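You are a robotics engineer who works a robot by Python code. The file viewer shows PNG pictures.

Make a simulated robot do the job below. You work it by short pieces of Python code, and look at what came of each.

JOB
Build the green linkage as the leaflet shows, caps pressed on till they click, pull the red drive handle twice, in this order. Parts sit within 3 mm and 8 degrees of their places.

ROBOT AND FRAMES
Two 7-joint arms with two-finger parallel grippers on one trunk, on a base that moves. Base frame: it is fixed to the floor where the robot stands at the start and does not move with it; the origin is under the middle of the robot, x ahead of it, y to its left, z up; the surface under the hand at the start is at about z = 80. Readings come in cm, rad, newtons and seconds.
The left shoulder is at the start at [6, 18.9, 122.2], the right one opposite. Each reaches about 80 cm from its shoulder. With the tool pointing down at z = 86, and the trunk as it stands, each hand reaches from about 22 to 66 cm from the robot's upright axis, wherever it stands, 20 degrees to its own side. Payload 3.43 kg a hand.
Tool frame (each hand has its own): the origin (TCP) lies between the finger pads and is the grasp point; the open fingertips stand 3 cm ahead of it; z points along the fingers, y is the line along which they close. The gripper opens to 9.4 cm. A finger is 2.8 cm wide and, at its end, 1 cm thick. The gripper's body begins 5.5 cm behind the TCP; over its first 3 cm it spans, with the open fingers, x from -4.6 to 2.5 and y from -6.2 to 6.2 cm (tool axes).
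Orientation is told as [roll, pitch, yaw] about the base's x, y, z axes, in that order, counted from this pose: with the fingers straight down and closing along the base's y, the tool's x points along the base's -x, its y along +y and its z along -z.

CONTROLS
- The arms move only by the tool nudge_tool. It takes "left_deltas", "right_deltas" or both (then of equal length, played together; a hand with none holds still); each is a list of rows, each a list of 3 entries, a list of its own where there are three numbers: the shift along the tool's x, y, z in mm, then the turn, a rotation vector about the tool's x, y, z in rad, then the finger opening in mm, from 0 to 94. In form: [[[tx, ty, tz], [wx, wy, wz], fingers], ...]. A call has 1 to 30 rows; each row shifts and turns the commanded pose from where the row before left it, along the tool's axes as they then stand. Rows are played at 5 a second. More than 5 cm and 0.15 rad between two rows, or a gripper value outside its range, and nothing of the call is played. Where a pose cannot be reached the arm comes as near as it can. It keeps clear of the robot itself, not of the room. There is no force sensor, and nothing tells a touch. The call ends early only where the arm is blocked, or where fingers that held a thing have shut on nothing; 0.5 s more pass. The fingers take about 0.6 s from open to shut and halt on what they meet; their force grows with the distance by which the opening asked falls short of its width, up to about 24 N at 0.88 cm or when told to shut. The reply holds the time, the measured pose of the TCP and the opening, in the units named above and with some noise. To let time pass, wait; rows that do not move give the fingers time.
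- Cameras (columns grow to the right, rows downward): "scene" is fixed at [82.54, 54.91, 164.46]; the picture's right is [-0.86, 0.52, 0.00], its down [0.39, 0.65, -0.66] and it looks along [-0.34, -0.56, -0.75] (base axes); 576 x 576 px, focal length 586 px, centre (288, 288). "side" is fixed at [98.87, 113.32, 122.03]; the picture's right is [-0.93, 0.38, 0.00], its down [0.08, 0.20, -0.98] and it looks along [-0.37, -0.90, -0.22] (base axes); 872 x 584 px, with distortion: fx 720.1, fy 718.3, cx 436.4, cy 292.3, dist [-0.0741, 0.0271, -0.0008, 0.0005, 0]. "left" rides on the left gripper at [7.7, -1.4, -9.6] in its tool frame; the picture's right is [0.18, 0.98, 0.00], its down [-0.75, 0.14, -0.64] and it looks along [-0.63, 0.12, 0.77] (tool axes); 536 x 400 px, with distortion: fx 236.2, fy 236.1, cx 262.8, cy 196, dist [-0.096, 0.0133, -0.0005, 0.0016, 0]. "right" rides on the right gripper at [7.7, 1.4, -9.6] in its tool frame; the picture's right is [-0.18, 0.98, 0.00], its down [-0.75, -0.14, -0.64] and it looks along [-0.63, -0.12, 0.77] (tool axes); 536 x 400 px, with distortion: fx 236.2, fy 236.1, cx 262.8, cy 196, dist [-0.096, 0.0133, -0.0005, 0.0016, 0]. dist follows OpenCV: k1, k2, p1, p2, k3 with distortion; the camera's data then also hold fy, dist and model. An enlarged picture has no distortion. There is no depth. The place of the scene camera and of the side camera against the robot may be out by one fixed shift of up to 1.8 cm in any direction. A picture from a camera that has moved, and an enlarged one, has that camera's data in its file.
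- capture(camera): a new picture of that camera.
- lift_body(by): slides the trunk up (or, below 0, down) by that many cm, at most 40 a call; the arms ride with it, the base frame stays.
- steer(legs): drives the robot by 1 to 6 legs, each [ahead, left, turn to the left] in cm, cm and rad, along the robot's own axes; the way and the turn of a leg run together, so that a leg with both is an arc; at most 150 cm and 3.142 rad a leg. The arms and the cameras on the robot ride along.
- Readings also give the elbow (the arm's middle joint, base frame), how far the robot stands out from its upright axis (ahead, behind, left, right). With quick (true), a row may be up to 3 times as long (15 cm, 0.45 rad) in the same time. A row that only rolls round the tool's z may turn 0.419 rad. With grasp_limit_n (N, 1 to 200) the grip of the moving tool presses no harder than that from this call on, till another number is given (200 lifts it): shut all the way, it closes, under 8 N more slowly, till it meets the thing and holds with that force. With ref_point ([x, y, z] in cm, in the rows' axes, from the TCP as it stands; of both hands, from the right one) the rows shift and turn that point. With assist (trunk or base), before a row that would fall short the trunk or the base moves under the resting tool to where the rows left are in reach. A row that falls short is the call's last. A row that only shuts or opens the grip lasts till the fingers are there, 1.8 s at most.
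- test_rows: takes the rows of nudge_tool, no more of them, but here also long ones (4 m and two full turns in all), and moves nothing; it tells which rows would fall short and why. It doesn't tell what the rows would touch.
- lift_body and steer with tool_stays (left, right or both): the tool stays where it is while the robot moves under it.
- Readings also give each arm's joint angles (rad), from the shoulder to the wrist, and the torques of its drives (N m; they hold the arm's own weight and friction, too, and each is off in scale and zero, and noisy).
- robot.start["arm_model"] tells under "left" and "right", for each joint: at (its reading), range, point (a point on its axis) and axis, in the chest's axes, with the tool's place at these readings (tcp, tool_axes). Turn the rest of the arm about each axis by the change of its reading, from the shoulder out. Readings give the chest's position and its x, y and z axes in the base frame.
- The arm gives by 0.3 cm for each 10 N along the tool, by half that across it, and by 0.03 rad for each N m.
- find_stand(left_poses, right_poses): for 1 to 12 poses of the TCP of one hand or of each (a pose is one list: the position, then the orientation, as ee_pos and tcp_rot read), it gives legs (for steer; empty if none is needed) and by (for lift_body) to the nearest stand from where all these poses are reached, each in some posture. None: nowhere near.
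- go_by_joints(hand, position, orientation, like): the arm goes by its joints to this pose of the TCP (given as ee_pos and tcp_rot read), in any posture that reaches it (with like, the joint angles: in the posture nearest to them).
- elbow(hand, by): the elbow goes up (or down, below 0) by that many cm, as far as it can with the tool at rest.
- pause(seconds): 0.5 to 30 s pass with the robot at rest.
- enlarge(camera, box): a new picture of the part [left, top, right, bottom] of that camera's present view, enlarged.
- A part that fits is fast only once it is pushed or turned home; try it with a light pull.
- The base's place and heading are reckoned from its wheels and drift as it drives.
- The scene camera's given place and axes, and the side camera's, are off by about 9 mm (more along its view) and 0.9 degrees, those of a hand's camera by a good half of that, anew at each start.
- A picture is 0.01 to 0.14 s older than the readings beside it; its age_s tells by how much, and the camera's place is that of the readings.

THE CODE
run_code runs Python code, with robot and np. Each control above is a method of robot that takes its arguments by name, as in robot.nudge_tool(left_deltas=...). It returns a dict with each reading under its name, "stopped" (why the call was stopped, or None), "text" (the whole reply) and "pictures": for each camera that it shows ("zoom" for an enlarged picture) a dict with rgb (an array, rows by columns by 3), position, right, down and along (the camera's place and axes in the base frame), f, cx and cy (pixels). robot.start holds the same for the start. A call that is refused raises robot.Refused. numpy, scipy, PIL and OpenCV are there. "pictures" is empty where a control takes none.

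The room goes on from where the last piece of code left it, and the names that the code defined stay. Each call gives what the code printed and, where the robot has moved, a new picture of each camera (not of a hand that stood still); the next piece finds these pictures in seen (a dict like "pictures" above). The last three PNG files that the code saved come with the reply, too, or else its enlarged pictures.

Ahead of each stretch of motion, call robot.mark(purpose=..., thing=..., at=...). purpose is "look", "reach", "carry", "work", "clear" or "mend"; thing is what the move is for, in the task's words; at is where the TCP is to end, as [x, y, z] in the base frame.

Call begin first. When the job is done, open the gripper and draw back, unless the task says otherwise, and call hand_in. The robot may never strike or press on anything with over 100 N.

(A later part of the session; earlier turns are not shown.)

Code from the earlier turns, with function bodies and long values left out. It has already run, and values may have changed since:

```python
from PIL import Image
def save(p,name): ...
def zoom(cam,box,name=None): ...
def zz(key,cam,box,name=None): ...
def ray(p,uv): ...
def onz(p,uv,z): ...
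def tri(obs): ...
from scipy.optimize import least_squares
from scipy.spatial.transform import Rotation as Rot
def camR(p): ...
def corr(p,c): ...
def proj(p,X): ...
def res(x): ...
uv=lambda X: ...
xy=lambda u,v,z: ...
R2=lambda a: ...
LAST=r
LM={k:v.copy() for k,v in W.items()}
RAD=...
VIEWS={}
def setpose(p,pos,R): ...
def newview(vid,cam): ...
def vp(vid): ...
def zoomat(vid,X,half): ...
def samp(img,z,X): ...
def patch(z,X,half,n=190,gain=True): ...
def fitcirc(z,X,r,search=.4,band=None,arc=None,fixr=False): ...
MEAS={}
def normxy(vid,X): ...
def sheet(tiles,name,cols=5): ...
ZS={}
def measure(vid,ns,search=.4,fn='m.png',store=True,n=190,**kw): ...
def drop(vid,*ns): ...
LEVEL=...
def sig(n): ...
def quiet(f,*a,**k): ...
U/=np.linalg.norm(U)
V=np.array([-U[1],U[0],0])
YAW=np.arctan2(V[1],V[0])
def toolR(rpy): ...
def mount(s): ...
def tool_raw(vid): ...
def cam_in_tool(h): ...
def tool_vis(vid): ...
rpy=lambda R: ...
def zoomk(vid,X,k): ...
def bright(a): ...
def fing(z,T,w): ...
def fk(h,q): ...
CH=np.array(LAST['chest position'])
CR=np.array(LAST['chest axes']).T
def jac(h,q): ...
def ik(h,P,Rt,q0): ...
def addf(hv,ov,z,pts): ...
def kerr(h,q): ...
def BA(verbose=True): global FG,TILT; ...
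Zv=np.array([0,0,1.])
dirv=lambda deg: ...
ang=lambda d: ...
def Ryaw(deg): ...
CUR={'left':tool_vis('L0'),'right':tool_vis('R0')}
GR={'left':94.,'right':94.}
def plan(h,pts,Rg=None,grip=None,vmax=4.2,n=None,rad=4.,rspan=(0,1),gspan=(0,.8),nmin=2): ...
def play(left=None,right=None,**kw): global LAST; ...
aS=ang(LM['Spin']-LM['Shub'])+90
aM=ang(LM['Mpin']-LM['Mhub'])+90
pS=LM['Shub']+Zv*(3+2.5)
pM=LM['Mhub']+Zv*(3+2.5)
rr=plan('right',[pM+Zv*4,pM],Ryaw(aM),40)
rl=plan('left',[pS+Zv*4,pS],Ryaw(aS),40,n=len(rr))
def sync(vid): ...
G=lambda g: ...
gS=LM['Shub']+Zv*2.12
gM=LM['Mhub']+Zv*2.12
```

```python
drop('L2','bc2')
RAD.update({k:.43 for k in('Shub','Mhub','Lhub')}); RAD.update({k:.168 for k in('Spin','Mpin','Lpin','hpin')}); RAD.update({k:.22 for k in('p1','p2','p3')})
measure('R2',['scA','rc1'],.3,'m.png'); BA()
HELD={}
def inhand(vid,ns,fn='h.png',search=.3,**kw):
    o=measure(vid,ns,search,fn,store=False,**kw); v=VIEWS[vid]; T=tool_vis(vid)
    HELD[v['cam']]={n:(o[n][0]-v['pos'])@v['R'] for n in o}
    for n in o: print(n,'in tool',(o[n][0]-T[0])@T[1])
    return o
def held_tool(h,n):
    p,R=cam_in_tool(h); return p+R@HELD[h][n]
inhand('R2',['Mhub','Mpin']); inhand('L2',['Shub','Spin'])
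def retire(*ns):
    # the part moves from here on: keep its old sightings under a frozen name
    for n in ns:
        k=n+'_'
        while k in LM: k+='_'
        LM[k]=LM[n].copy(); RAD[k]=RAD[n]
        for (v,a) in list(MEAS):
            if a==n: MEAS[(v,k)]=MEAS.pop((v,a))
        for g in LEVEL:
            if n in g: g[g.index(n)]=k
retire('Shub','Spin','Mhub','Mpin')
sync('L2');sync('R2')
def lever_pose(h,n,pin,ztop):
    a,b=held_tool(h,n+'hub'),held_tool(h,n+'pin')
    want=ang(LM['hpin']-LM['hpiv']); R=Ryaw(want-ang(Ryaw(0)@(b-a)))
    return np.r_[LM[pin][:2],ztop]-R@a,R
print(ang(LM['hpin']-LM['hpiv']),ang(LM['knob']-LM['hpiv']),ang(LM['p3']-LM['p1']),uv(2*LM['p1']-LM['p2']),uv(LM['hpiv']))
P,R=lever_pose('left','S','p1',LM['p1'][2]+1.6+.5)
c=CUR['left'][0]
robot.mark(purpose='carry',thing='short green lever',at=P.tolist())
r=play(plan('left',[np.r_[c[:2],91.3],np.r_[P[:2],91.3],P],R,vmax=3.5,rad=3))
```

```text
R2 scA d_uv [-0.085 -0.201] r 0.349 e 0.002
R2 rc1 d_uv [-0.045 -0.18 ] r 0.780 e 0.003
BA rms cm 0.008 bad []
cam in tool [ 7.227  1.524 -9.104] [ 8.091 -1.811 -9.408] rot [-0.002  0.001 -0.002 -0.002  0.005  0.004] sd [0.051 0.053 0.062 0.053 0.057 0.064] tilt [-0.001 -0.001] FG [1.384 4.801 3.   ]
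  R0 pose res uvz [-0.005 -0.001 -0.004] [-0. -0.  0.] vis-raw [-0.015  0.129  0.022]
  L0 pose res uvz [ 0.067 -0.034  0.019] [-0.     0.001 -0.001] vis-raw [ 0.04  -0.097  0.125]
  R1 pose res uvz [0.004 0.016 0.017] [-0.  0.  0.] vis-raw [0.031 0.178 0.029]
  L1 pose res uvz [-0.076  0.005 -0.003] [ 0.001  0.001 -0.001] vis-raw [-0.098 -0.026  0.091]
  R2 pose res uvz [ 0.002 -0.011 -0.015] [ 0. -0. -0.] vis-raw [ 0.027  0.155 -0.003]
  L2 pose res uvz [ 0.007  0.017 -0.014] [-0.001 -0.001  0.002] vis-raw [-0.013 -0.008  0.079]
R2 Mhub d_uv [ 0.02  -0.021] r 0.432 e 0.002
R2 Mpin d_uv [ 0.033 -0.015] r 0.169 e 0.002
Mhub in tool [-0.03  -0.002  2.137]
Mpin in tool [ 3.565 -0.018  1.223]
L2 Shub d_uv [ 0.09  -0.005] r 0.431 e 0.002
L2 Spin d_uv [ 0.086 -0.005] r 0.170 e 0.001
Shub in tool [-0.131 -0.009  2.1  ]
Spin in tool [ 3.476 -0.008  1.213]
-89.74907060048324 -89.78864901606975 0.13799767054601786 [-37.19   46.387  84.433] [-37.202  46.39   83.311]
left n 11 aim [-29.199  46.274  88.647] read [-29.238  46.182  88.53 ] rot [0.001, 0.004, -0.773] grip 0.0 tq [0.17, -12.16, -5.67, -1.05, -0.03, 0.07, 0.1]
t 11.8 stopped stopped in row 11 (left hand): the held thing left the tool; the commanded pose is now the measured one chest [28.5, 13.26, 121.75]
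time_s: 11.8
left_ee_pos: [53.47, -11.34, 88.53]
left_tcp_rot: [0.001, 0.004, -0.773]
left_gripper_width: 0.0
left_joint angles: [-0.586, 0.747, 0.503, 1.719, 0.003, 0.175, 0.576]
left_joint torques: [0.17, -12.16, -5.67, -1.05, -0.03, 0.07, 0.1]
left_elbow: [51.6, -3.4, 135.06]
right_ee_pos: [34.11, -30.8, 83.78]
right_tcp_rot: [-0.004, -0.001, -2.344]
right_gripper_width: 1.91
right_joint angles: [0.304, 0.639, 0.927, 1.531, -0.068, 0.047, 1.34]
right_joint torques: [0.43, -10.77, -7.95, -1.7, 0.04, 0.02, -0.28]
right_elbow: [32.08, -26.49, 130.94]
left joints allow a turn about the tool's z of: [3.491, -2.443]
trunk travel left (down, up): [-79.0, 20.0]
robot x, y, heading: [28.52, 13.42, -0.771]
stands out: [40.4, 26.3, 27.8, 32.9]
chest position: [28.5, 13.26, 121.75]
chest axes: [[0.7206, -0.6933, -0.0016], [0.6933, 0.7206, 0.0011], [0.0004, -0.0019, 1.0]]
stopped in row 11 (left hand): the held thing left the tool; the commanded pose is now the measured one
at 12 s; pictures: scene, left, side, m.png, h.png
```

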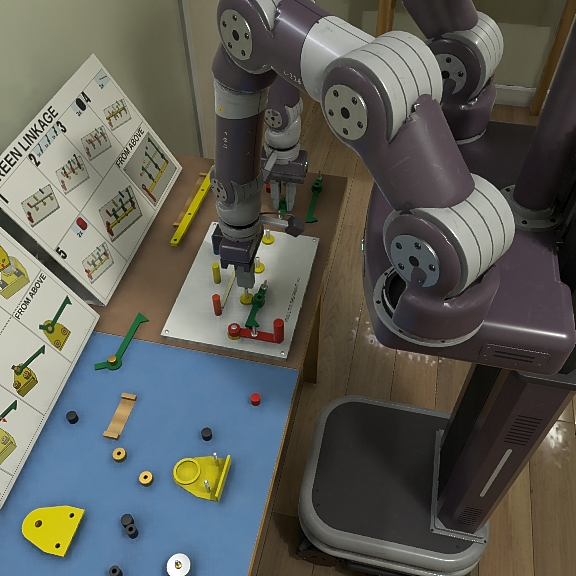

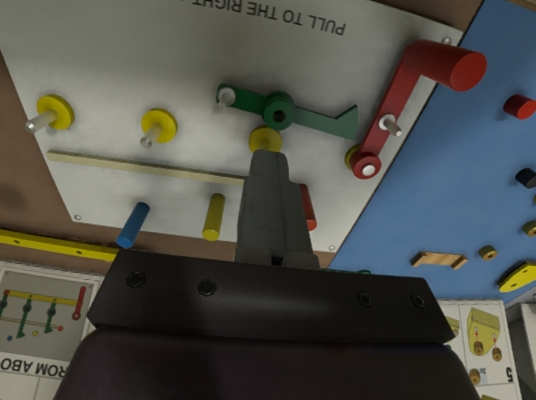

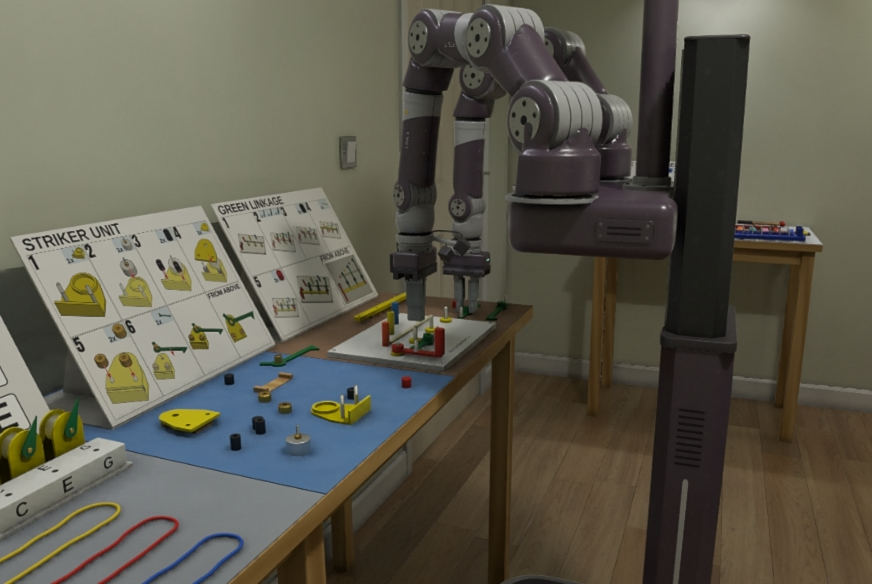

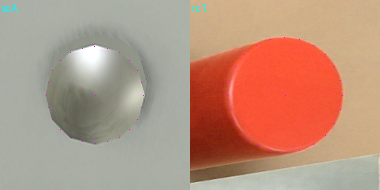

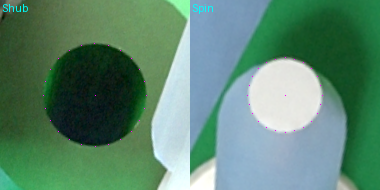

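```python
newview('L3','left'); newview('R3','right')
measure('L3',['p2','p3','d2','d3','hpiv','hpin','knob','yel','blue','rc2'],.3,'m.png')
measure('R3',['scA','rc1','bh3'],.3,'/tmp/x.jpg')
BA()
old=HELD['right']; inhand('R3',['Mhub','Mpin'],'/tmp/x.jpg')
X=xy(-30,44,82.5)
save(bright(zoomk('L3',X,2.6)['rgb']),'a.png')
t=[Image.fromarray(bright(zoomk('sd',X,8)['rgb'])).crop((148,4,724,580)),Image.fromarray(bright(zoomk('sc',X,6)['rgb'])),Image.fromarray(bright(zoomk('R3',LM['Mhub'],5)['rgb'])),Image.fromarray(bright(zoomk('sd',LM['Mhub'],12)['rgb'])).crop((148,4,724,580))]
sheet(t,'b.png',2)
```

```text
L3 p2 d_uv [-0.29  -0.225] r 0.184 e 0.012
L3 p3 d_uv [-0.279 -0.282] r 0.209 e 0.016
L3 d2 d_uv [0.001 0.027] r 1.282 e 0.004
L3 d3 d_uv [-0.015  0.054] r 1.280 e 0.007
L3 hpiv d_uv [0.079 0.002] r 0.467 e 0.008
L3 hpin d_uv [0.104 0.017] r 0.166 e 0.001
L3 knob d_uv [0.088 0.064] r 0.856 e 0.005
L3 yel d_uv [ 0.045 -0.031] r 0.671 e 0.009
L3 blue d_uv [-0.045 -0.015] r 0.692 e 0.009
L3 rc2 d_uv [0.172 0.032] r 0.766 e 0.005
R3 scA d_uv [ 0.055 -0.119] r 0.345 e 0.002
R3 rc1 d_uv [ 0.016 -0.181] r 0.777 e 0.004
R3 bh3 d_uv [-0.023 -0.29 ] r 0.346 e 0.002
BA rms cm 0.027 bad [(('L3', 'p2'), np.float64(0.2)), (('L3', 'p3'), np.float64(0.18))]
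cam in tool [ 7.244  1.522 -9.083] [ 8.068 -1.828 -9.425] rot [-0.003  0.001 -0.001 -0.001  0.006  0.005] sd [0.05  0.051 0.059 0.051 0.047 0.063] tilt [-0.001 -0.   ] FG [1.384 4.8   3.   ]
  R1 pose res uvz [0.026 0.023 0.008] [-0.  0.  0.] vis-raw [0.034 0.148 0.01 ]
  L1 pose res uvz [-0.081  0.    -0.007] [ 0.002  0.    -0.001] vis-raw [-0.095 -0.035  0.082]
  R2 pose res uvz [ 0.027 -0.006 -0.024] [ 0. -0.  0.] vis-raw [ 0.032  0.123 -0.023]
  L2 pose res uvz [ 0.001  0.012 -0.018] [ 0.    -0.002  0.001] vis-raw [-0.011 -0.018  0.07 ]
  L3 pose res uvz [0.006 0.008 0.001] [-0.004  0.001  0.002] vis-raw [ 0.016 -0.05   0.095]
  R3 pose res uvz [-0.061 -0.007  0.019] [-0.  0. -0.] vis-raw [-0.055  0.122  0.02 ]
R3 Mhub d_uv [ 0.077 -0.007] r 0.430 e 0.002
R3 Mpin d_uv [0.099 0.007] r 0.169 e 0.002
Mhub in tool [-0.001 -0.004  2.112]
Mpin in tool [ 3.584 -0.01   1.199]
at 12 s; pictures: m.png, a.png, b.png
```

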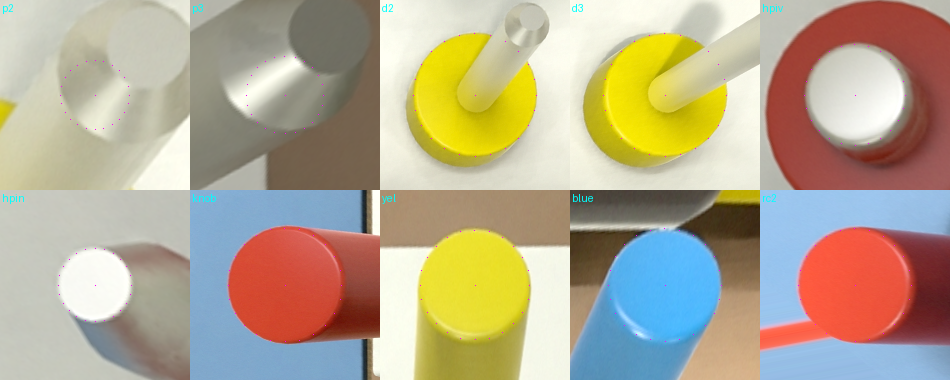

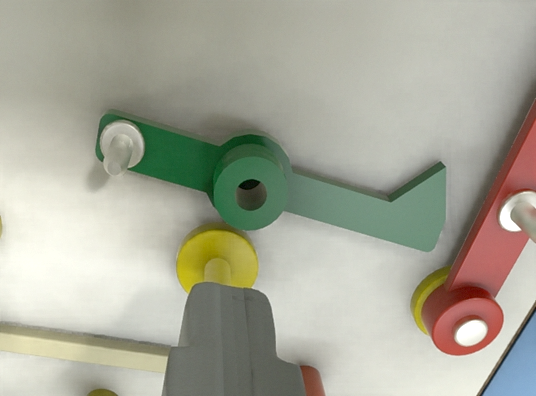

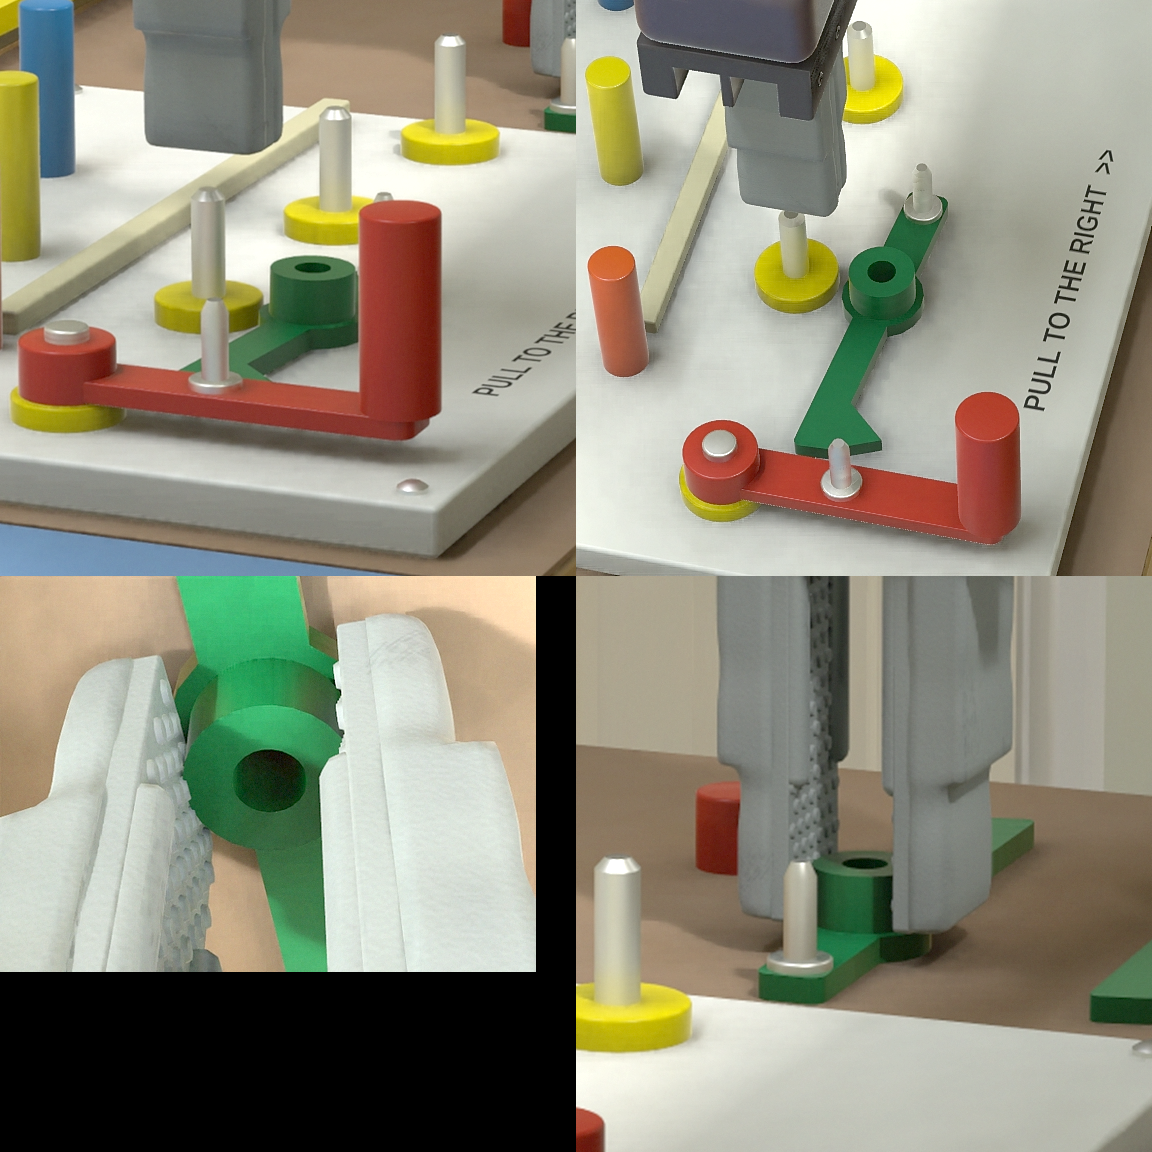

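```python
drop('L3','p2','p3')
def fresh():
    for k in list(ZS):
        if k[0] in('sc','sd'): del ZS[k]
fresh()
LM['Shub']=onz(vp('L3'),(278,114),82.85); LM['Spin']=onz(vp('L3'),(226,104),83.75)
for v in('L3','sc','sd'): measure(v,['Shub','Spin'] if v!='sd' else ['Shub'],.25,v+'.png')
measure('L3',['p2','p3'],.08,'/tmp/x.jpg')
BA(False); print(uv(LM['Shub']),uv(LM['Spin']),ang(LM['Spin']-LM['Shub']),uv(LM['p1']))
```

```text
L3 Shub d_uv [-0.046 -0.006] r 0.431 e 0.000
L3 Spin d_uv [-0.252 -0.329] r 0.164 e 0.008
sc Shub d_uv [-0.082 -0.026] r 0.426 e 0.003
sc Spin d_uv [ 0.145 -0.039] r 0.168 e 0.005
sd Shub d_uv [0.057 0.051] r 0.415 e 0.014
L3 p2 d_uv [0.098 0.117] r 0.236 e 0.006
L3 p3 d_uv [-0.081 -0.201] r 0.207 e 0.014
BA rms cm 0.037 bad [(('sc', 'Spin'), np.float64(0.35)), (('L3', 'p3'), np.float64(0.23))]
cam in tool [ 7.234  1.526 -9.1  ] [ 8.083 -1.815 -9.418] rot [-0.002  0.001 -0.001 -0.002  0.006  0.004] sd [0.05  0.051 0.059 0.05  0.046 0.063] tilt [-0.001 -0.001] FG [1.384 4.803 3.   ]
[-29.536  43.551  82.873] [-26.443  42.679  84.374] -15.746929140108854 [-29.178  46.387  84.426]
at 12 s; pictures: L3.png, sc.png, sd.png
```

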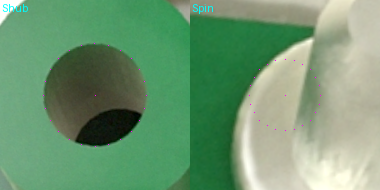

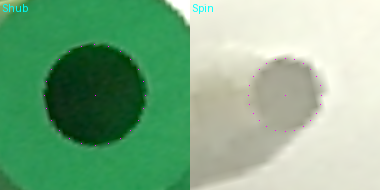

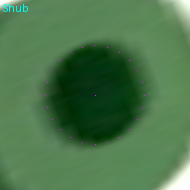

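```python
drop('L3','p2','p3','Spin'); drop('sc','Spin')
LM['Spin']=LM['Shub']+3.6*dirv(-9.5)+.9*Zv; ZS.pop(('L3','Spin'))
o=measure('L3',['Spin'],.1,'/tmp/x.jpg',store=False); o2=measure('sc',['Spin'],.1,'/tmp/x.jpg',store=False); LM['Spin']=o2['Spin'][0]
quiet(BA); sync('L3'); sync('R3')
a=ang(LM['Spin']-LM['Shub']); print(a)
g=LM['Shub']+2.02*Zv
robot.mark(purpose='mend',thing='short green lever',at=g.tolist())
play(plan('left',[g+Zv*3.2,g],Ryaw(a),29,n=7,gspan=(0,.4),rspan=(0,.5),rad=1.5),plan('right',[CUR['right'][0]+Zv*1.0],n=3))
play(G(0),grasp_limit_n=14)
newview('L4','left'); newview('R4','right')
measure('L4',['d2','hpiv','hpin','knob','yel','blue','ora'],.3,'m.png'); BA(False)
inhand('L4',['Shub','Spin'],'a.png')
def track(vid,ns,fn='h.png',search=.3,**kw):
    v=VIEWS[vid]
    for n in ns: LM[n]=v['pos']+v['R']@HELD[v['cam']][n]
    return inhand(vid,ns,fn,search,**kw)
o=track('R4',['Mhub','Mpin'],'b.png')
```

```text
L3 Spin d_uv [-0.084 -0.029] r 0.166 e 0.010
sc Spin d_uv [0.007 0.211] r 0.169 e 0.005
-5.792928876796484
left n 7 aim [-29.542  43.529  84.9  ] read [-29.653  43.373  84.79 ] rot [-0.004, 0.002, -0.875] grip 2.9 tq [-0.64, -12.09, -5.53, -0.46, -0.01, 0.04, 0.14]
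right n 3 aim [-1.715 45.907 84.812] read [-1.677 45.865 84.57 ] rot [-0.004, -0.001, -2.344] grip 1.91 tq [0.52, -11.08, -7.85, -1.82, -0.02, 0.02, -0.2]
t 14.0 stopped None chest [28.5, 13.27, 121.74]
left n 1 aim [-29.542  43.529  84.9  ] read [-29.675  43.352  84.83 ] rot [-0.003, 0.002, -0.875] grip 1.91 tq [-0.26, -12.88, -5.34, -0.61, 0.14, 0.17, 0.08]
t 14.7 stopped None chest [28.5, 13.26, 121.74]
L4 d2 d_uv [-0.098 -0.041] r 1.271 e 0.005
L4 hpiv d_uv [ 0.039 -0.087] r 0.481 e 0.005
L4 hpin d_uv [ 0.031 -0.063] r 0.182 e 0.006
L4 knob d_uv [ 0.082 -0.022] r 0.850 e 0.005
L4 yel d_uv [-0.297  0.166] r 0.660 e 0.017
L4 blue d_uv [-0.163  0.072] r 0.682 e 0.017
L4 ora d_uv [0.206 0.137] r 0.687 e 0.015
BA rms cm 0.031 bad [(('L4', 'd2'), np.float64(0.09)), (('L4', 'yel'), np.float64(0.17)), (('L4', 'ora'), np.float64(0.29))]
cam in tool [ 7.232  1.522 -9.098] [ 8.103 -1.815 -9.4  ] rot [-0.002  0.001 -0.001 -0.003  0.005  0.004] sd [0.05  0.051 0.059 0.05  0.045 0.062] tilt [-0.001 -0.001] FG [1.384 4.801 3.   ]
L4 Shub d_uv [ 0.05 -0.18] r 0.429 e 0.002
L4 Spin d_uv [ 0.036 -0.206] r 0.167 e 0.001
Shub in tool [ 0.055 -0.028  2.037]
Spin in tool [ 0.053 -3.613  1.153]
R4 Mhub d_uv [-0.001  0.003] r 0.430 e 0.002
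R4 Mpin d_uv [-0.    -0.001] r 0.169 e 0.002
Mhub in tool [-0.005  0.001  2.103]
Mpin in tool [ 3.58  -0.011  1.187]
at 15 s; pictures: scene, right, left, side, m.png, a.png, b.png
```

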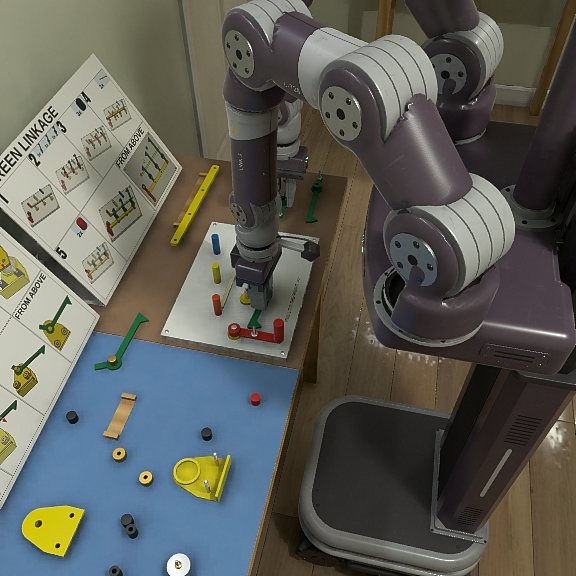

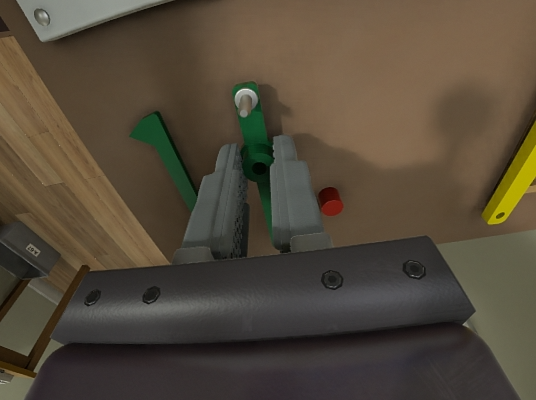

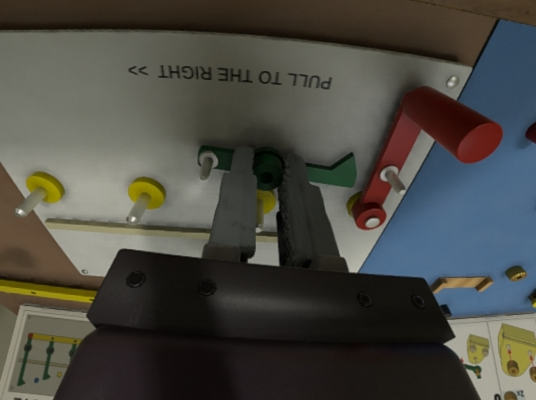

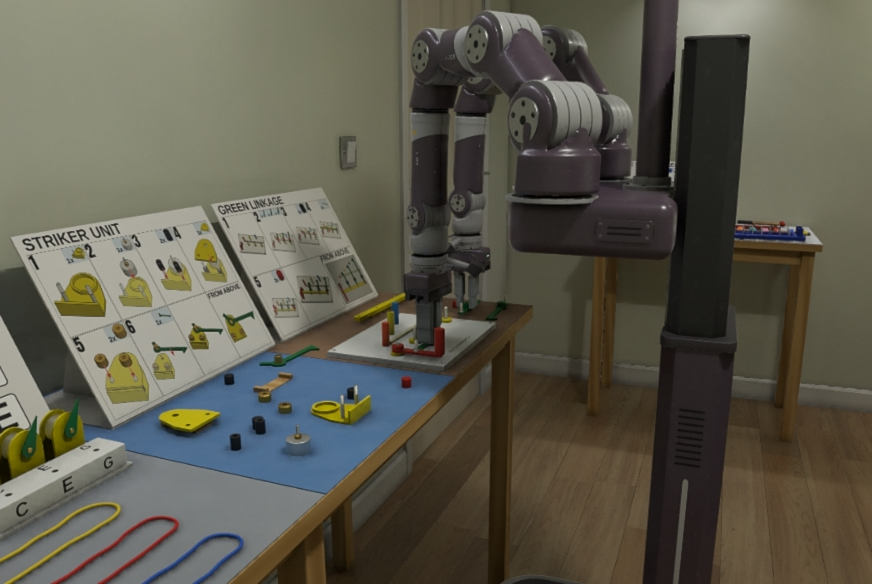

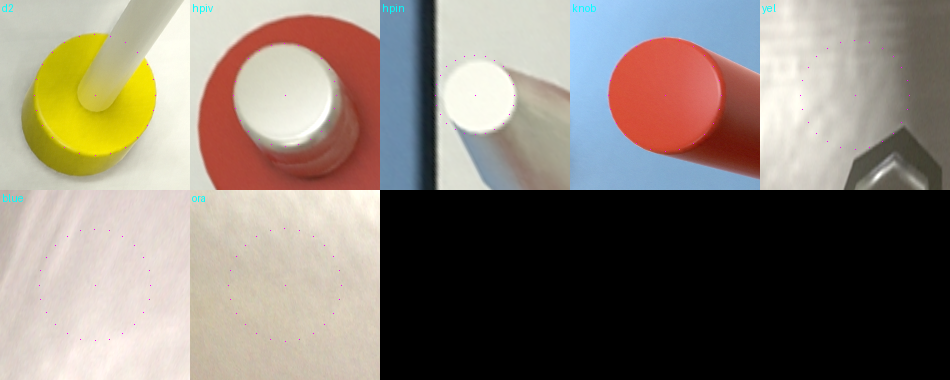

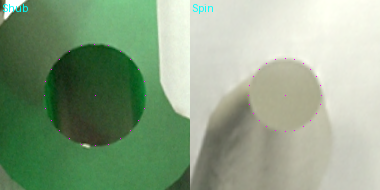

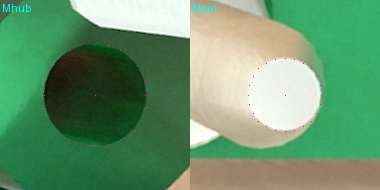

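```python
drop('L4','yel','blue','ora','hpin')
STATIC=['d1','d2','d3','p1','p2','p3','blue','yel','ora','hpiv','hpin','knob','rc1','rc2','bc1','bc2','bc3','Lhub','Lpin','sp1','sp2','nut1','nut2','bh0','bh1','bh2','bh3','brass','scA','scB','scC','scD']
RAD.update(scA=.345,scB=.345,scC=.345,scD=.345,knob=.865,d1=1.28,d2=1.28,d3=1.28,bh0=.345,bh1=.345,bh2=.345,bh3=.345)
def visible(vid,n):
    v=VIEWS[vid]; h=v['cam']; T=tool_vis(vid); w=v['read'][h+'_gripper_width']
    Xs=LM[n]+RAD[n]*np.array([dirv(a) for a in range(0,360,60)]); Y=(Xs-v['pos'])@v['R']
    if Y[:,2].min()<2 or np.abs(Y[:,0]/Y[:,2]).max()>1.25 or np.abs(Y[:,1]/Y[:,2]).max()>.95: return False
    q=proj(vp(vid),Xs)
    if q.min()<6 or q[:,0].max()>530 or q[:,1].max()>394: return False
    c=(v['pos']-T[0])@T[1]; P=c+np.linspace(0,1,120)[:,None,None]*((Xs-T[0])@T[1]-c); x,y,z=P[...,0],np.abs(P[...,1]),P[...,2]
    hit=((np.abs(x)<1.7)&(y>w/2-.05)&(y<w/2+1.8)&(z>-5.5)&(z<.4))|((np.abs(x)<1.45)&(y>w/2-.05)&(y<w/2+1.2)&(z>-5.5)&(z<3))|((x>-4.6)&(x<2.6)&(y<6.3)&(z<-5.2))
    return not hit.any()
def pnp(vid,obs,P0_,R0_,loose=1):
    v=VIEWS[vid]; ns=list(obs)
    if not ns: v['pos'],v['R']=P0_,R0_; return {}
    L=np.array([LM[n] for n in ns]); md=np.array([np.r_[obs[n],1] for n in ns]); md/=np.linalg.norm(md,axis=1)[:,None]; sg=np.array([sig(n) for n in ns])
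    def f(x):
        R=R0_@Rot.from_rotvec(x[3:]).as_matrix(); Y=(L-P0_-x[:3])@R
        return np.r_[(np.cross(Y,md)/sg[:,None]).ravel(),x[:3]/.09/loose,x[3:]/.003/loose]
    s=least_squares(f,np.zeros(6),loss='soft_l1',x_scale=[1,1,1,.05,.05,.05]); s=least_squares(f,s.x,loss='cauchy',f_scale=2,x_scale=[1,1,1,.05,.05,.05])
    v['pos']=P0_+s.x[:3]; v['R']=R0_@Rot.from_rotvec(s.x[3:]).as_matrix()
    return dict(zip(ns,np.linalg.norm(s.fun[:-6].reshape(-1,3),axis=1)*sg))
NV=[10]
def look(h,skip=(),loose=1,vid=None):
    if vid is None: NV[0]+=1; vid=h[0].upper()+str(NV[0])
    v=newview(vid,h); d=kerr(h,LAST[h+'_joint angles']); T=tool_raw(vid); dR=Rot.from_rotvec(d[3:]).as_matrix()
    P0_=T[0]+d[:3]+dR@(v['pos']-T[0]); R0_=dR@v['R']; v['pos'],v['R']=P0_,R0_
    ns=[n for n in STATIC if n not in skip and np.linalg.norm(LM[n]-P0_)<42 and visible(vid,n)]
    zs={n:zoomat(vid,LM[n],RAD[n]*1.4+.5) for n in ns}
    for srch in(.25,0):
        obs={}
        for n in ns:
            if zs[n] is None: continue
            c,rr,e,_=fitcirc(setpose(zs[n],v['pos'],v['R']),LM[n],RAD[n],srch)
            if e<(.0095 if RAD[n]>.3 else .006) and abs(rr-RAD[n])<.012+.03*RAD[n]: obs[n]=normxy(vid,c)
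        er=pnp(vid,obs,P0_,R0_,loose)
    for k in [k for k in MEAS if k[0]==vid]: del MEAS[k]
    for n in er:
        if er[n]<.06: MEAS[(vid,n)]=obs[n]
    T=tool_vis(vid)
    print(vid,{n:round(float(e),3) for n,e in er.items()},'miss',[n for n in ns if n not in er]); print('  vis',uv(T[0]),'vis-aim',uv(T[0]-CUR[h][0]),'rot',uv(Rot.from_matrix(T[1]@CUR[h][1].T).as_rotvec()),'vis-prior',uv(v['pos']-P0_))
    return vid
v=look('left',skip=['d1'],vid='L4'); BA(False)
inhand('L4',['Shub','Spin'],'/tmp/x.jpg'); retire('Shub','Spin'); sync('L4')
P,R=lever_pose('left','S','p1',LM['p1'][2]+1.6+.6); print(uv(P),rpy(R)[2]-YAW)
c=CUR['left'][0]
rows=plan('left',[np.r_[c[:2],90.4],np.r_[P[:2],90.4],P],R,vmax=1.6,rad=1.2,rspan=(.33,.85))
print(len(rows))
```

```text
L4 {'d2': 0.013, 'd3': 0.013, 'p2': 0.009, 'p3': 0.004, 'hpiv': 0.003, 'knob': 0.001, 'scD': 0.009} miss ['hpin']
  vis [-29.518  43.434  84.971] vis-aim [ 0.024 -0.095  0.071] rot [-0.002 -0.002 -0.002] vis-prior [0.041 0.044 0.043]
BA rms cm 0.008 bad []
cam in tool [ 7.235  1.524 -9.104] [ 8.102 -1.818 -9.407] rot [-0.002  0.001 -0.001 -0.003  0.005  0.004] sd [0.05  0.05  0.059 0.049 0.043 0.062] tilt [-0.001 -0.001] FG [1.385 4.803 3.   ]
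L4 Shub d_uv [ 0.051 -0.114] r 0.431 e 0.002
L4 Spin d_uv [ 0.06 -0.11] r 0.168 e 0.001
Shub in tool [ 0.017 -0.02   2.087]
Spin in tool [ 0.011 -3.623  1.203]
[-29.17   46.397  88.721] -1.5668537535922487
27
at 15 s; pictures: 284_zoom.png, 285_zoom.png, 286_zoom.png
```

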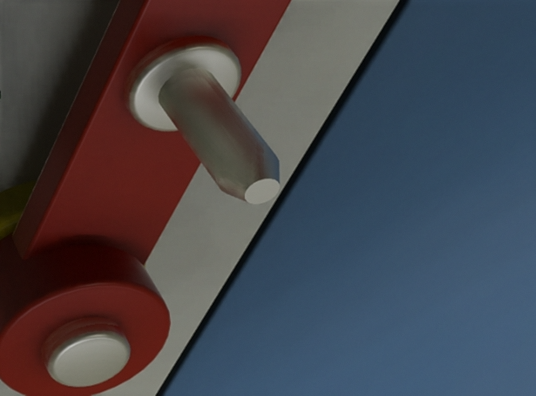

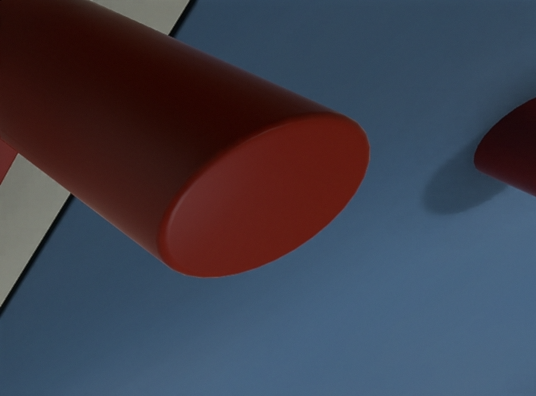

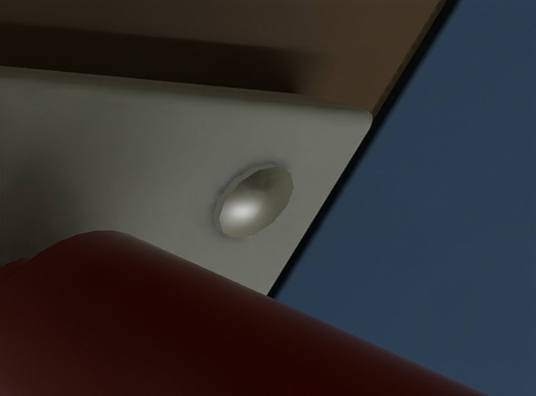

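```python
rows=plan('left',[np.r_[c[:2],90.4],np.r_[P[:2],90.4],P],R,vmax=1.6,rad=1.2,rspan=(.12,.9))
robot.mark(purpose='carry',thing='short green lever',at=P.tolist())
play(rows)
v=look('left',skip=['d1','p1'])
o=track(v,['Shub','Spin'],'a.png')
print('hub-pin',uv(o['Shub'][0]-LM['p1']),'ang',ang(o['Spin'][0]-o['Shub'][0]))
save(bright(zoomk('sd',LM['p1'],10)['rgb']),'b.png')
```

```text
left n 18 aim [-29.17   46.397  88.721] read [-29.227  46.514  88.57 ] rot [-0.001, -0.001, -2.338] grip 1.91 tq [-0.59, -12.84, -6.19, -1.15, 0.08, 0.05, 0.12]
t 18.5 stopped None chest [28.51, 13.26, 121.75]
L11 {'ora': 0.013, 'hpiv': 0.01, 'bh0': 0.002, 'scC': 0.007} miss []
  vis [-29.207  46.569  88.68 ] vis-aim [-0.037  0.172 -0.041] rot [ 0.002 -0.004  0.001] vis-prior [0.138 0.048 0.015]
L11 Shub d_uv [-0.001 -0.002] r 0.435 e 0.003
L11 Spin d_uv [-0.001 -0.002] r 0.166 e 0.002
Shub in tool [ 0.018 -0.022  2.087]
Spin in tool [ 0.012 -3.626  1.203]
hub-pin [-0.03   0.175  2.159] ang -89.68173793382817
at 19 s; pictures: scene, left, side, a.png, b.png
```

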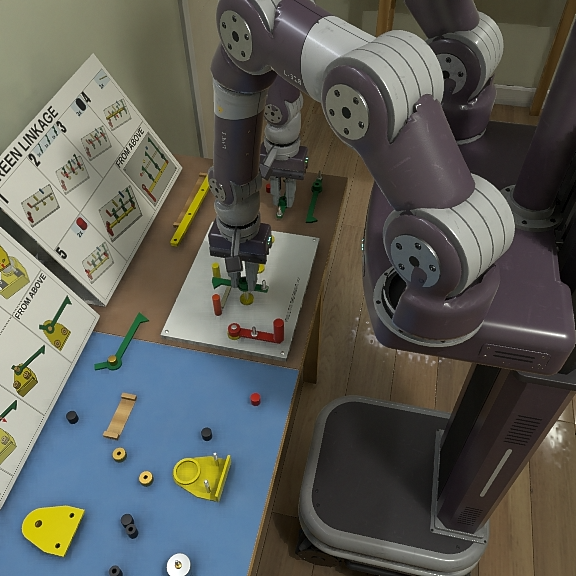

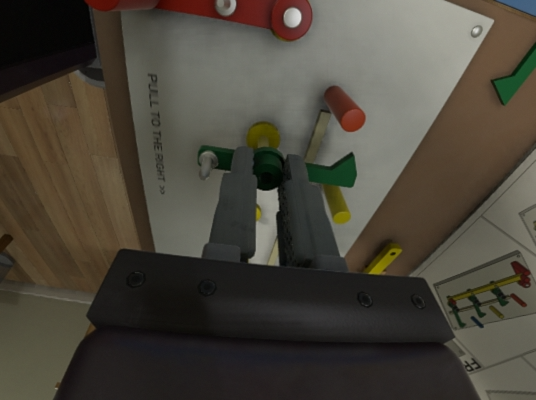

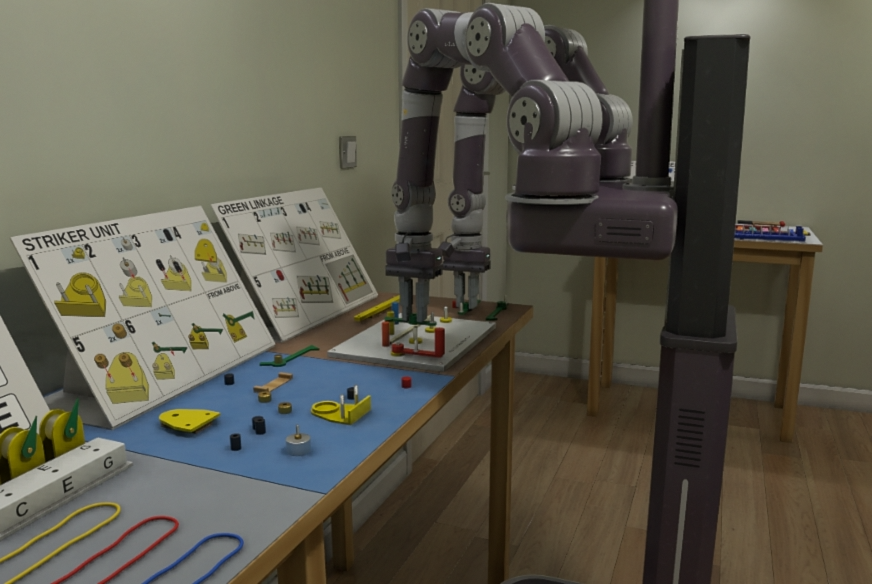

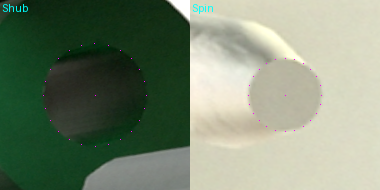

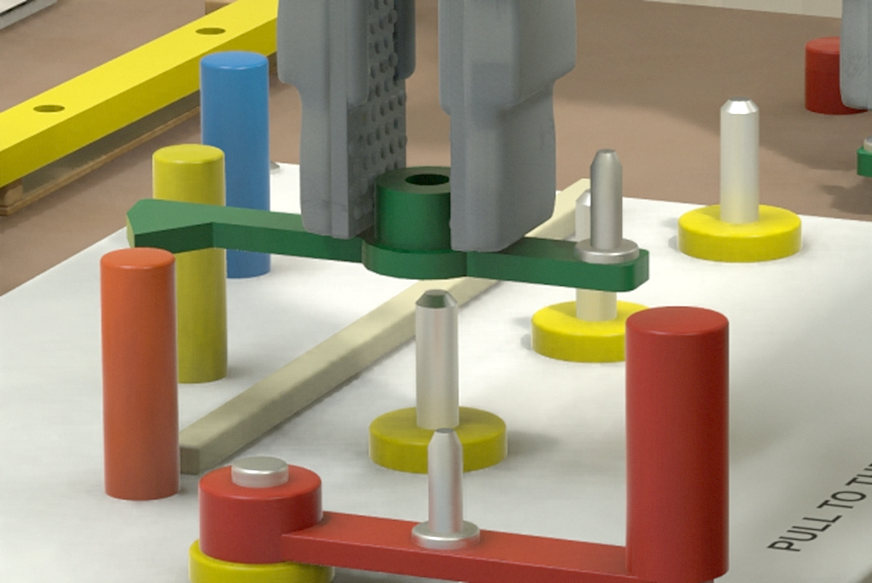

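```python
sync(v)
P1,R=lever_pose('left','S','p1',LM['p1'][2]+1.6+.35); P2=P1-Zv*.95
robot.mark(purpose='carry',thing='short green lever',at=(P2-Zv*2).tolist())
play(plan('left',[P1,P2],R,n=5,rad=.1))
v=look('left',skip=['d1','p1'])
o=track(v,['Shub','Spin'],'a.png')
print('hub-pin',uv(o['Shub'][0]-LM['p1']),'ang',ang(o['Spin'][0]-o['Shub'][0]))
save(bright(zoomk('sd',LM['p1'],10)['rgb']),'b.png')
```

```text
left n 5 aim [-29.169  46.399  87.521] read [-29.075  46.201  87.38 ] rot [0.0, 0.009, -2.339] grip 1.91 tq [-0.58, -12.54, -5.57, -0.67, 0.15, 0.17, 0.09]
t 19.8 stopped None chest [28.52, 13.25, 121.74]
L12 {'ora': 0.01, 'hpiv': 0.008, 'scC': 0.011} miss []
  vis [-29.135  46.387  87.506] vis-aim [ 0.034 -0.012 -0.015] rot [-0.001  0.009  0.   ] vis-prior [0.021 0.137 0.088]
L12 Shub d_uv [0.004 0.004] r 0.430 e 0.002
L12 Spin d_uv [-0.001  0.002] r 0.165 e 0.002
Shub in tool [ 0.015 -0.018  2.087]
Spin in tool [ 0.013 -3.624  1.203]
hub-pin [ 0.019 -0.009  0.985] ang -89.61990330217922
at 20 s; pictures: scene, left, side, a.png, b.png
```

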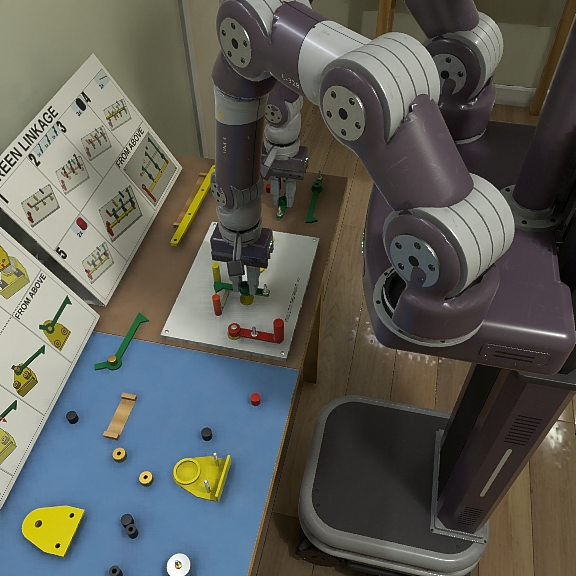

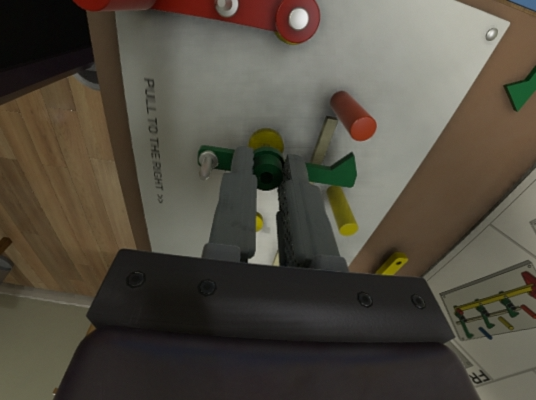

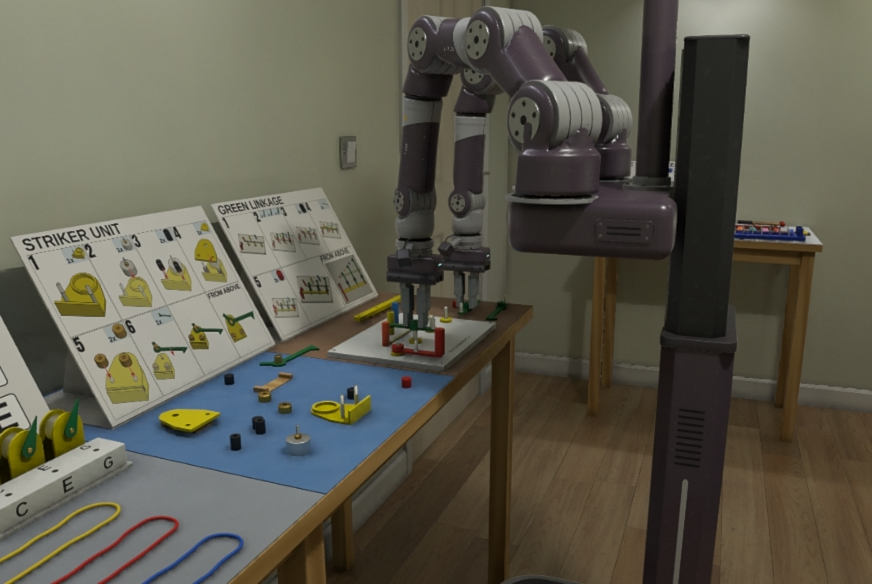

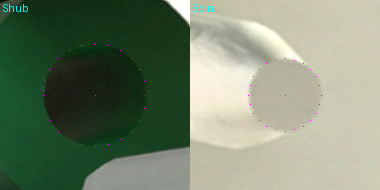

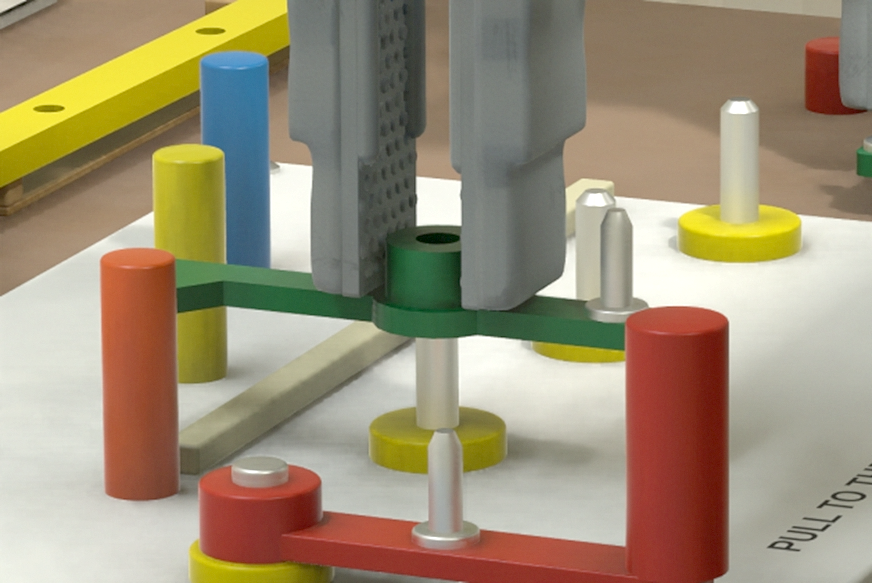

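```python
P=CUR['left'][0]-Zv*1.98
play(plan('left',[P],n=4))
v=look('left',skip=['d1','p1']); o=track(v,['Shub','Spin'],'/tmp/x.jpg',search=.1); print('hub-pin',uv(o['Shub'][0]-LM['p1']))
if uv(o['Shub'][0]-LM['p1'])[2]<-.8:
    robot.mark(purpose='clear',thing='short green lever',at=P.tolist())
    play(G(28))
    v=look('left',skip=['d1']); LM['Spin'][2]=LM['hpin'][2]
    o=measure(v,['Spin'],.2,'a.png',store=False); print(uv(o['Spin'][0]-LM['p1']))
save(bright(zoomk('sd',LM['p1'],10)['rgb']),'b.png')
```

```text
left n 4 aim [-29.169  46.399  85.541] read [-29.152  46.266  85.51 ] rot [0.0, 0.009, -2.337] grip 1.91 tq [-0.76, -12.29, -5.45, -0.72, 0.1, 0.22, 0.08]
t 21.0 stopped None chest [28.53, 13.25, 121.75]
L13 {'ora': 0.006, 'hpiv': 0.008} miss []
  vis [-29.159  46.376  85.562] vis-aim [ 0.01  -0.022  0.021] rot [-0.     0.009  0.   ] vis-prior [ 0.043  0.137 -0.007]
L13 Shub d_uv [0.011 0.01 ] r 0.447 e 0.006
L13 Spin d_uv [ 0.003 -0.001] r 0.168 e 0.003
Shub in tool [ 0.003 -0.008  2.087]
Spin in tool [ 0.01  -3.625  1.203]
hub-pin [ 0.006 -0.009 -0.959]
left n 1 aim [-29.169  46.399  85.541] read [-29.138  46.223  85.52 ] rot [-0.002, 0.009, -2.339] grip 2.83 tq [-0.18, -12.82, -6.01, -1.0, 0.13, 0.16, 0.08]
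t 21.6 stopped None chest [28.5, 13.26, 121.74]
L14 {'p1': 0.01, 'ora': 0.01, 'hpiv': 0.016} miss []
  vis [-29.147  46.316  85.604] vis-aim [ 0.021 -0.082  0.063] rot [-0.002  0.008 -0.   ] vis-prior [0.033 0.13  0.011]
L14 Spin d_uv [ 0.009 -0.016] r 0.169 e 0.003
[ 0.029 -3.641 -0.096]
at 22 s; pictures: scene, left, side, a.png, b.png
```

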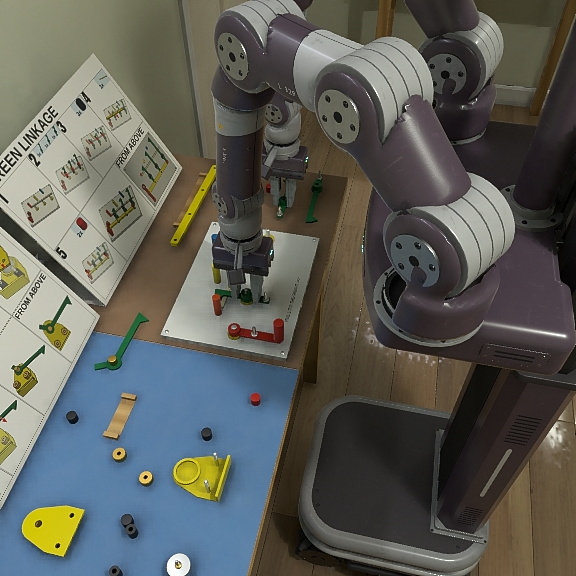

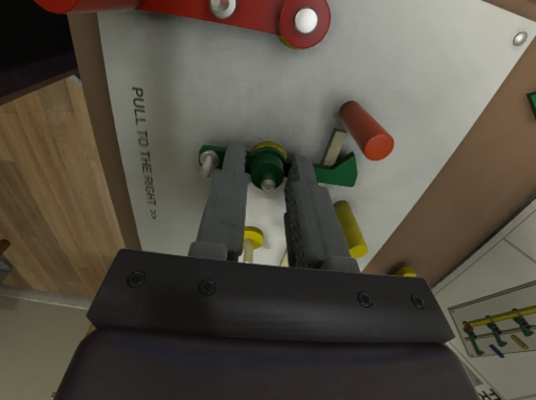

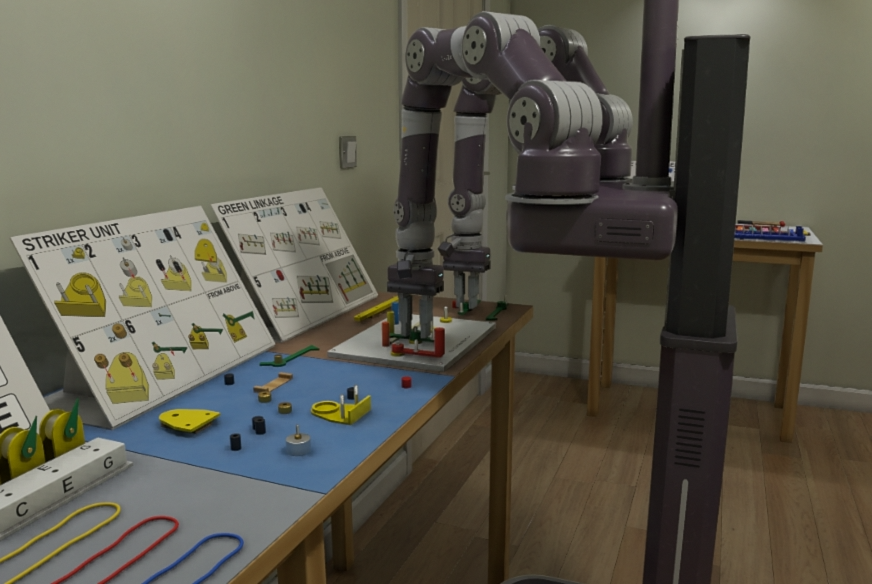

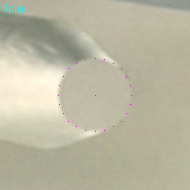

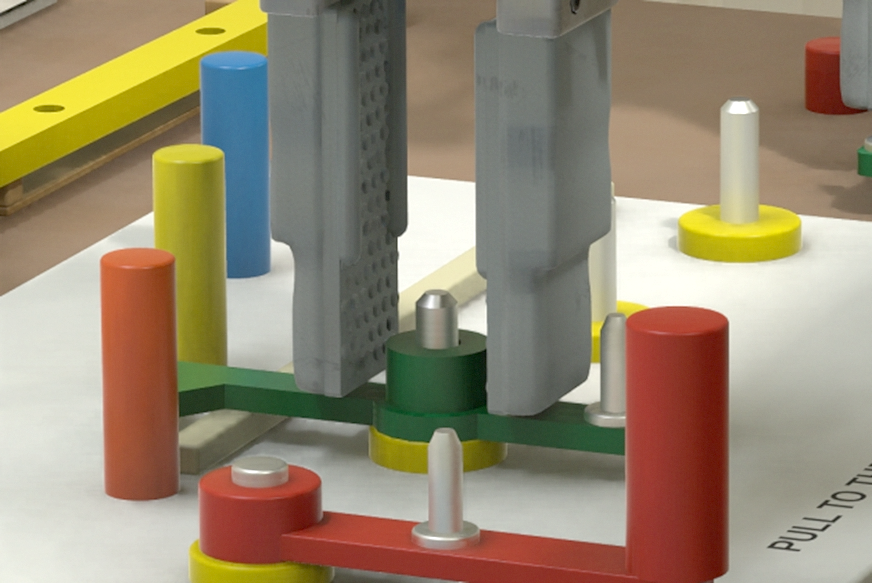

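```python
STATIC.remove('d1')
c=CUR['left'][0]; a3=ang(LM['sp1']-LM['bc3'])+90; print(a3)
P=LM['bc3']+Zv*5.5
robot.mark(purpose='reach',thing='black cap',at=P.tolist())
play(plan('left',[np.r_[c[:2],92.5],np.r_[P[:2],92],P],Ryaw(a3),30,rad=3.2,rspan=(.12,.9),gspan=(.2,.8)))
v=look('right'); o=track(v,['Mhub','Mpin'],'/tmp/x.jpg'); sync(v)
P,R=lever_pose('right','M','p2',LM['p2'][2]+1.6+.6); c=CUR['right'][0]
robot.mark(purpose='carry',thing='middle green lever',at=P.tolist())
play(right=plan('right',[np.r_[c[:2],92],np.r_[P[:2],92],P],R,vmax=2.2,rad=3,rspan=(.06,.86)),grasp_limit_n=14)
v=look('right',skip=['d2','p2'])
o=track(v,['Mhub','Mpin'],'a.png')
print('hub-pin',uv(o['Mhub'][0]-LM['p2']),'ang',ang(o['Mpin'][0]-o['Mhub'][0]))
save(bright(zoomk('sd',LM['p2'],10)['rgb']),'b.png')
```

```text
-44.585376674646966
left n 18 aim [-71.507  52.033  86.956] read [-71.536  51.789  87.05 ] rot [0.002, 0.003, -1.552] grip 2.83 tq [-0.83, -15.2, -6.65, -1.72, 0.05, 0.04, 0.15]
t 26.3 stopped None chest [28.58, 13.41, 121.72]
R15 {'bh3': 0.001, 'scA': 0.0} miss []
  vis [-1.841 45.927 84.841] vis-aim [-0.126  0.02   0.029] rot [-0.002 -0.002 -0.001] vis-prior [-0.029 -0.013 -0.08 ]
R15 Mhub d_uv [ 0.001 -0.002] r 0.431 e 0.002
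R15 Mpin d_uv [0. 0.] r 0.169 e 0.002
Mhub in tool [-0.003 -0.     2.096]
Mpin in tool [ 3.582 -0.01   1.18 ]
right n 19 aim [-21.187  46.39   88.743] read [-21.132  46.297  88.65 ] rot [0.0, -0.002, -0.774] grip 1.91 tq [0.35, -11.25, -8.1, -1.82, -0.1, 0.01, -0.19]
t 31.0 stopped None chest [28.66, 13.47, 121.86]
R16 {'d3': 0.003, 'p1': 0.003, 'p3': 0.003, 'ora': 0.022, 'hpiv': 0.011, 'rc1': 0.006, 'scA': 0.016, 'scC': 0.007} miss []
  vis [-21.106  46.377  88.748] vis-aim [ 0.081 -0.013  0.005] rot [ 0.004 -0.001  0.001] vis-prior [ 0.135  0.041 -0.013]
R16 Mhub d_uv [-0.003 -0.003] r 0.431 e 0.002
R16 Mpin d_uv [-0.001  0.006] r 0.172 e 0.005
Mhub in tool [-0.     0.003  2.096]
Mpin in tool [ 3.576 -0.009  1.18 ]
hub-pin [ 0.081 -0.009  2.205] ang -89.6331251309156
at 31 s; pictures: scene, right, left, side, a.png, b.png
```

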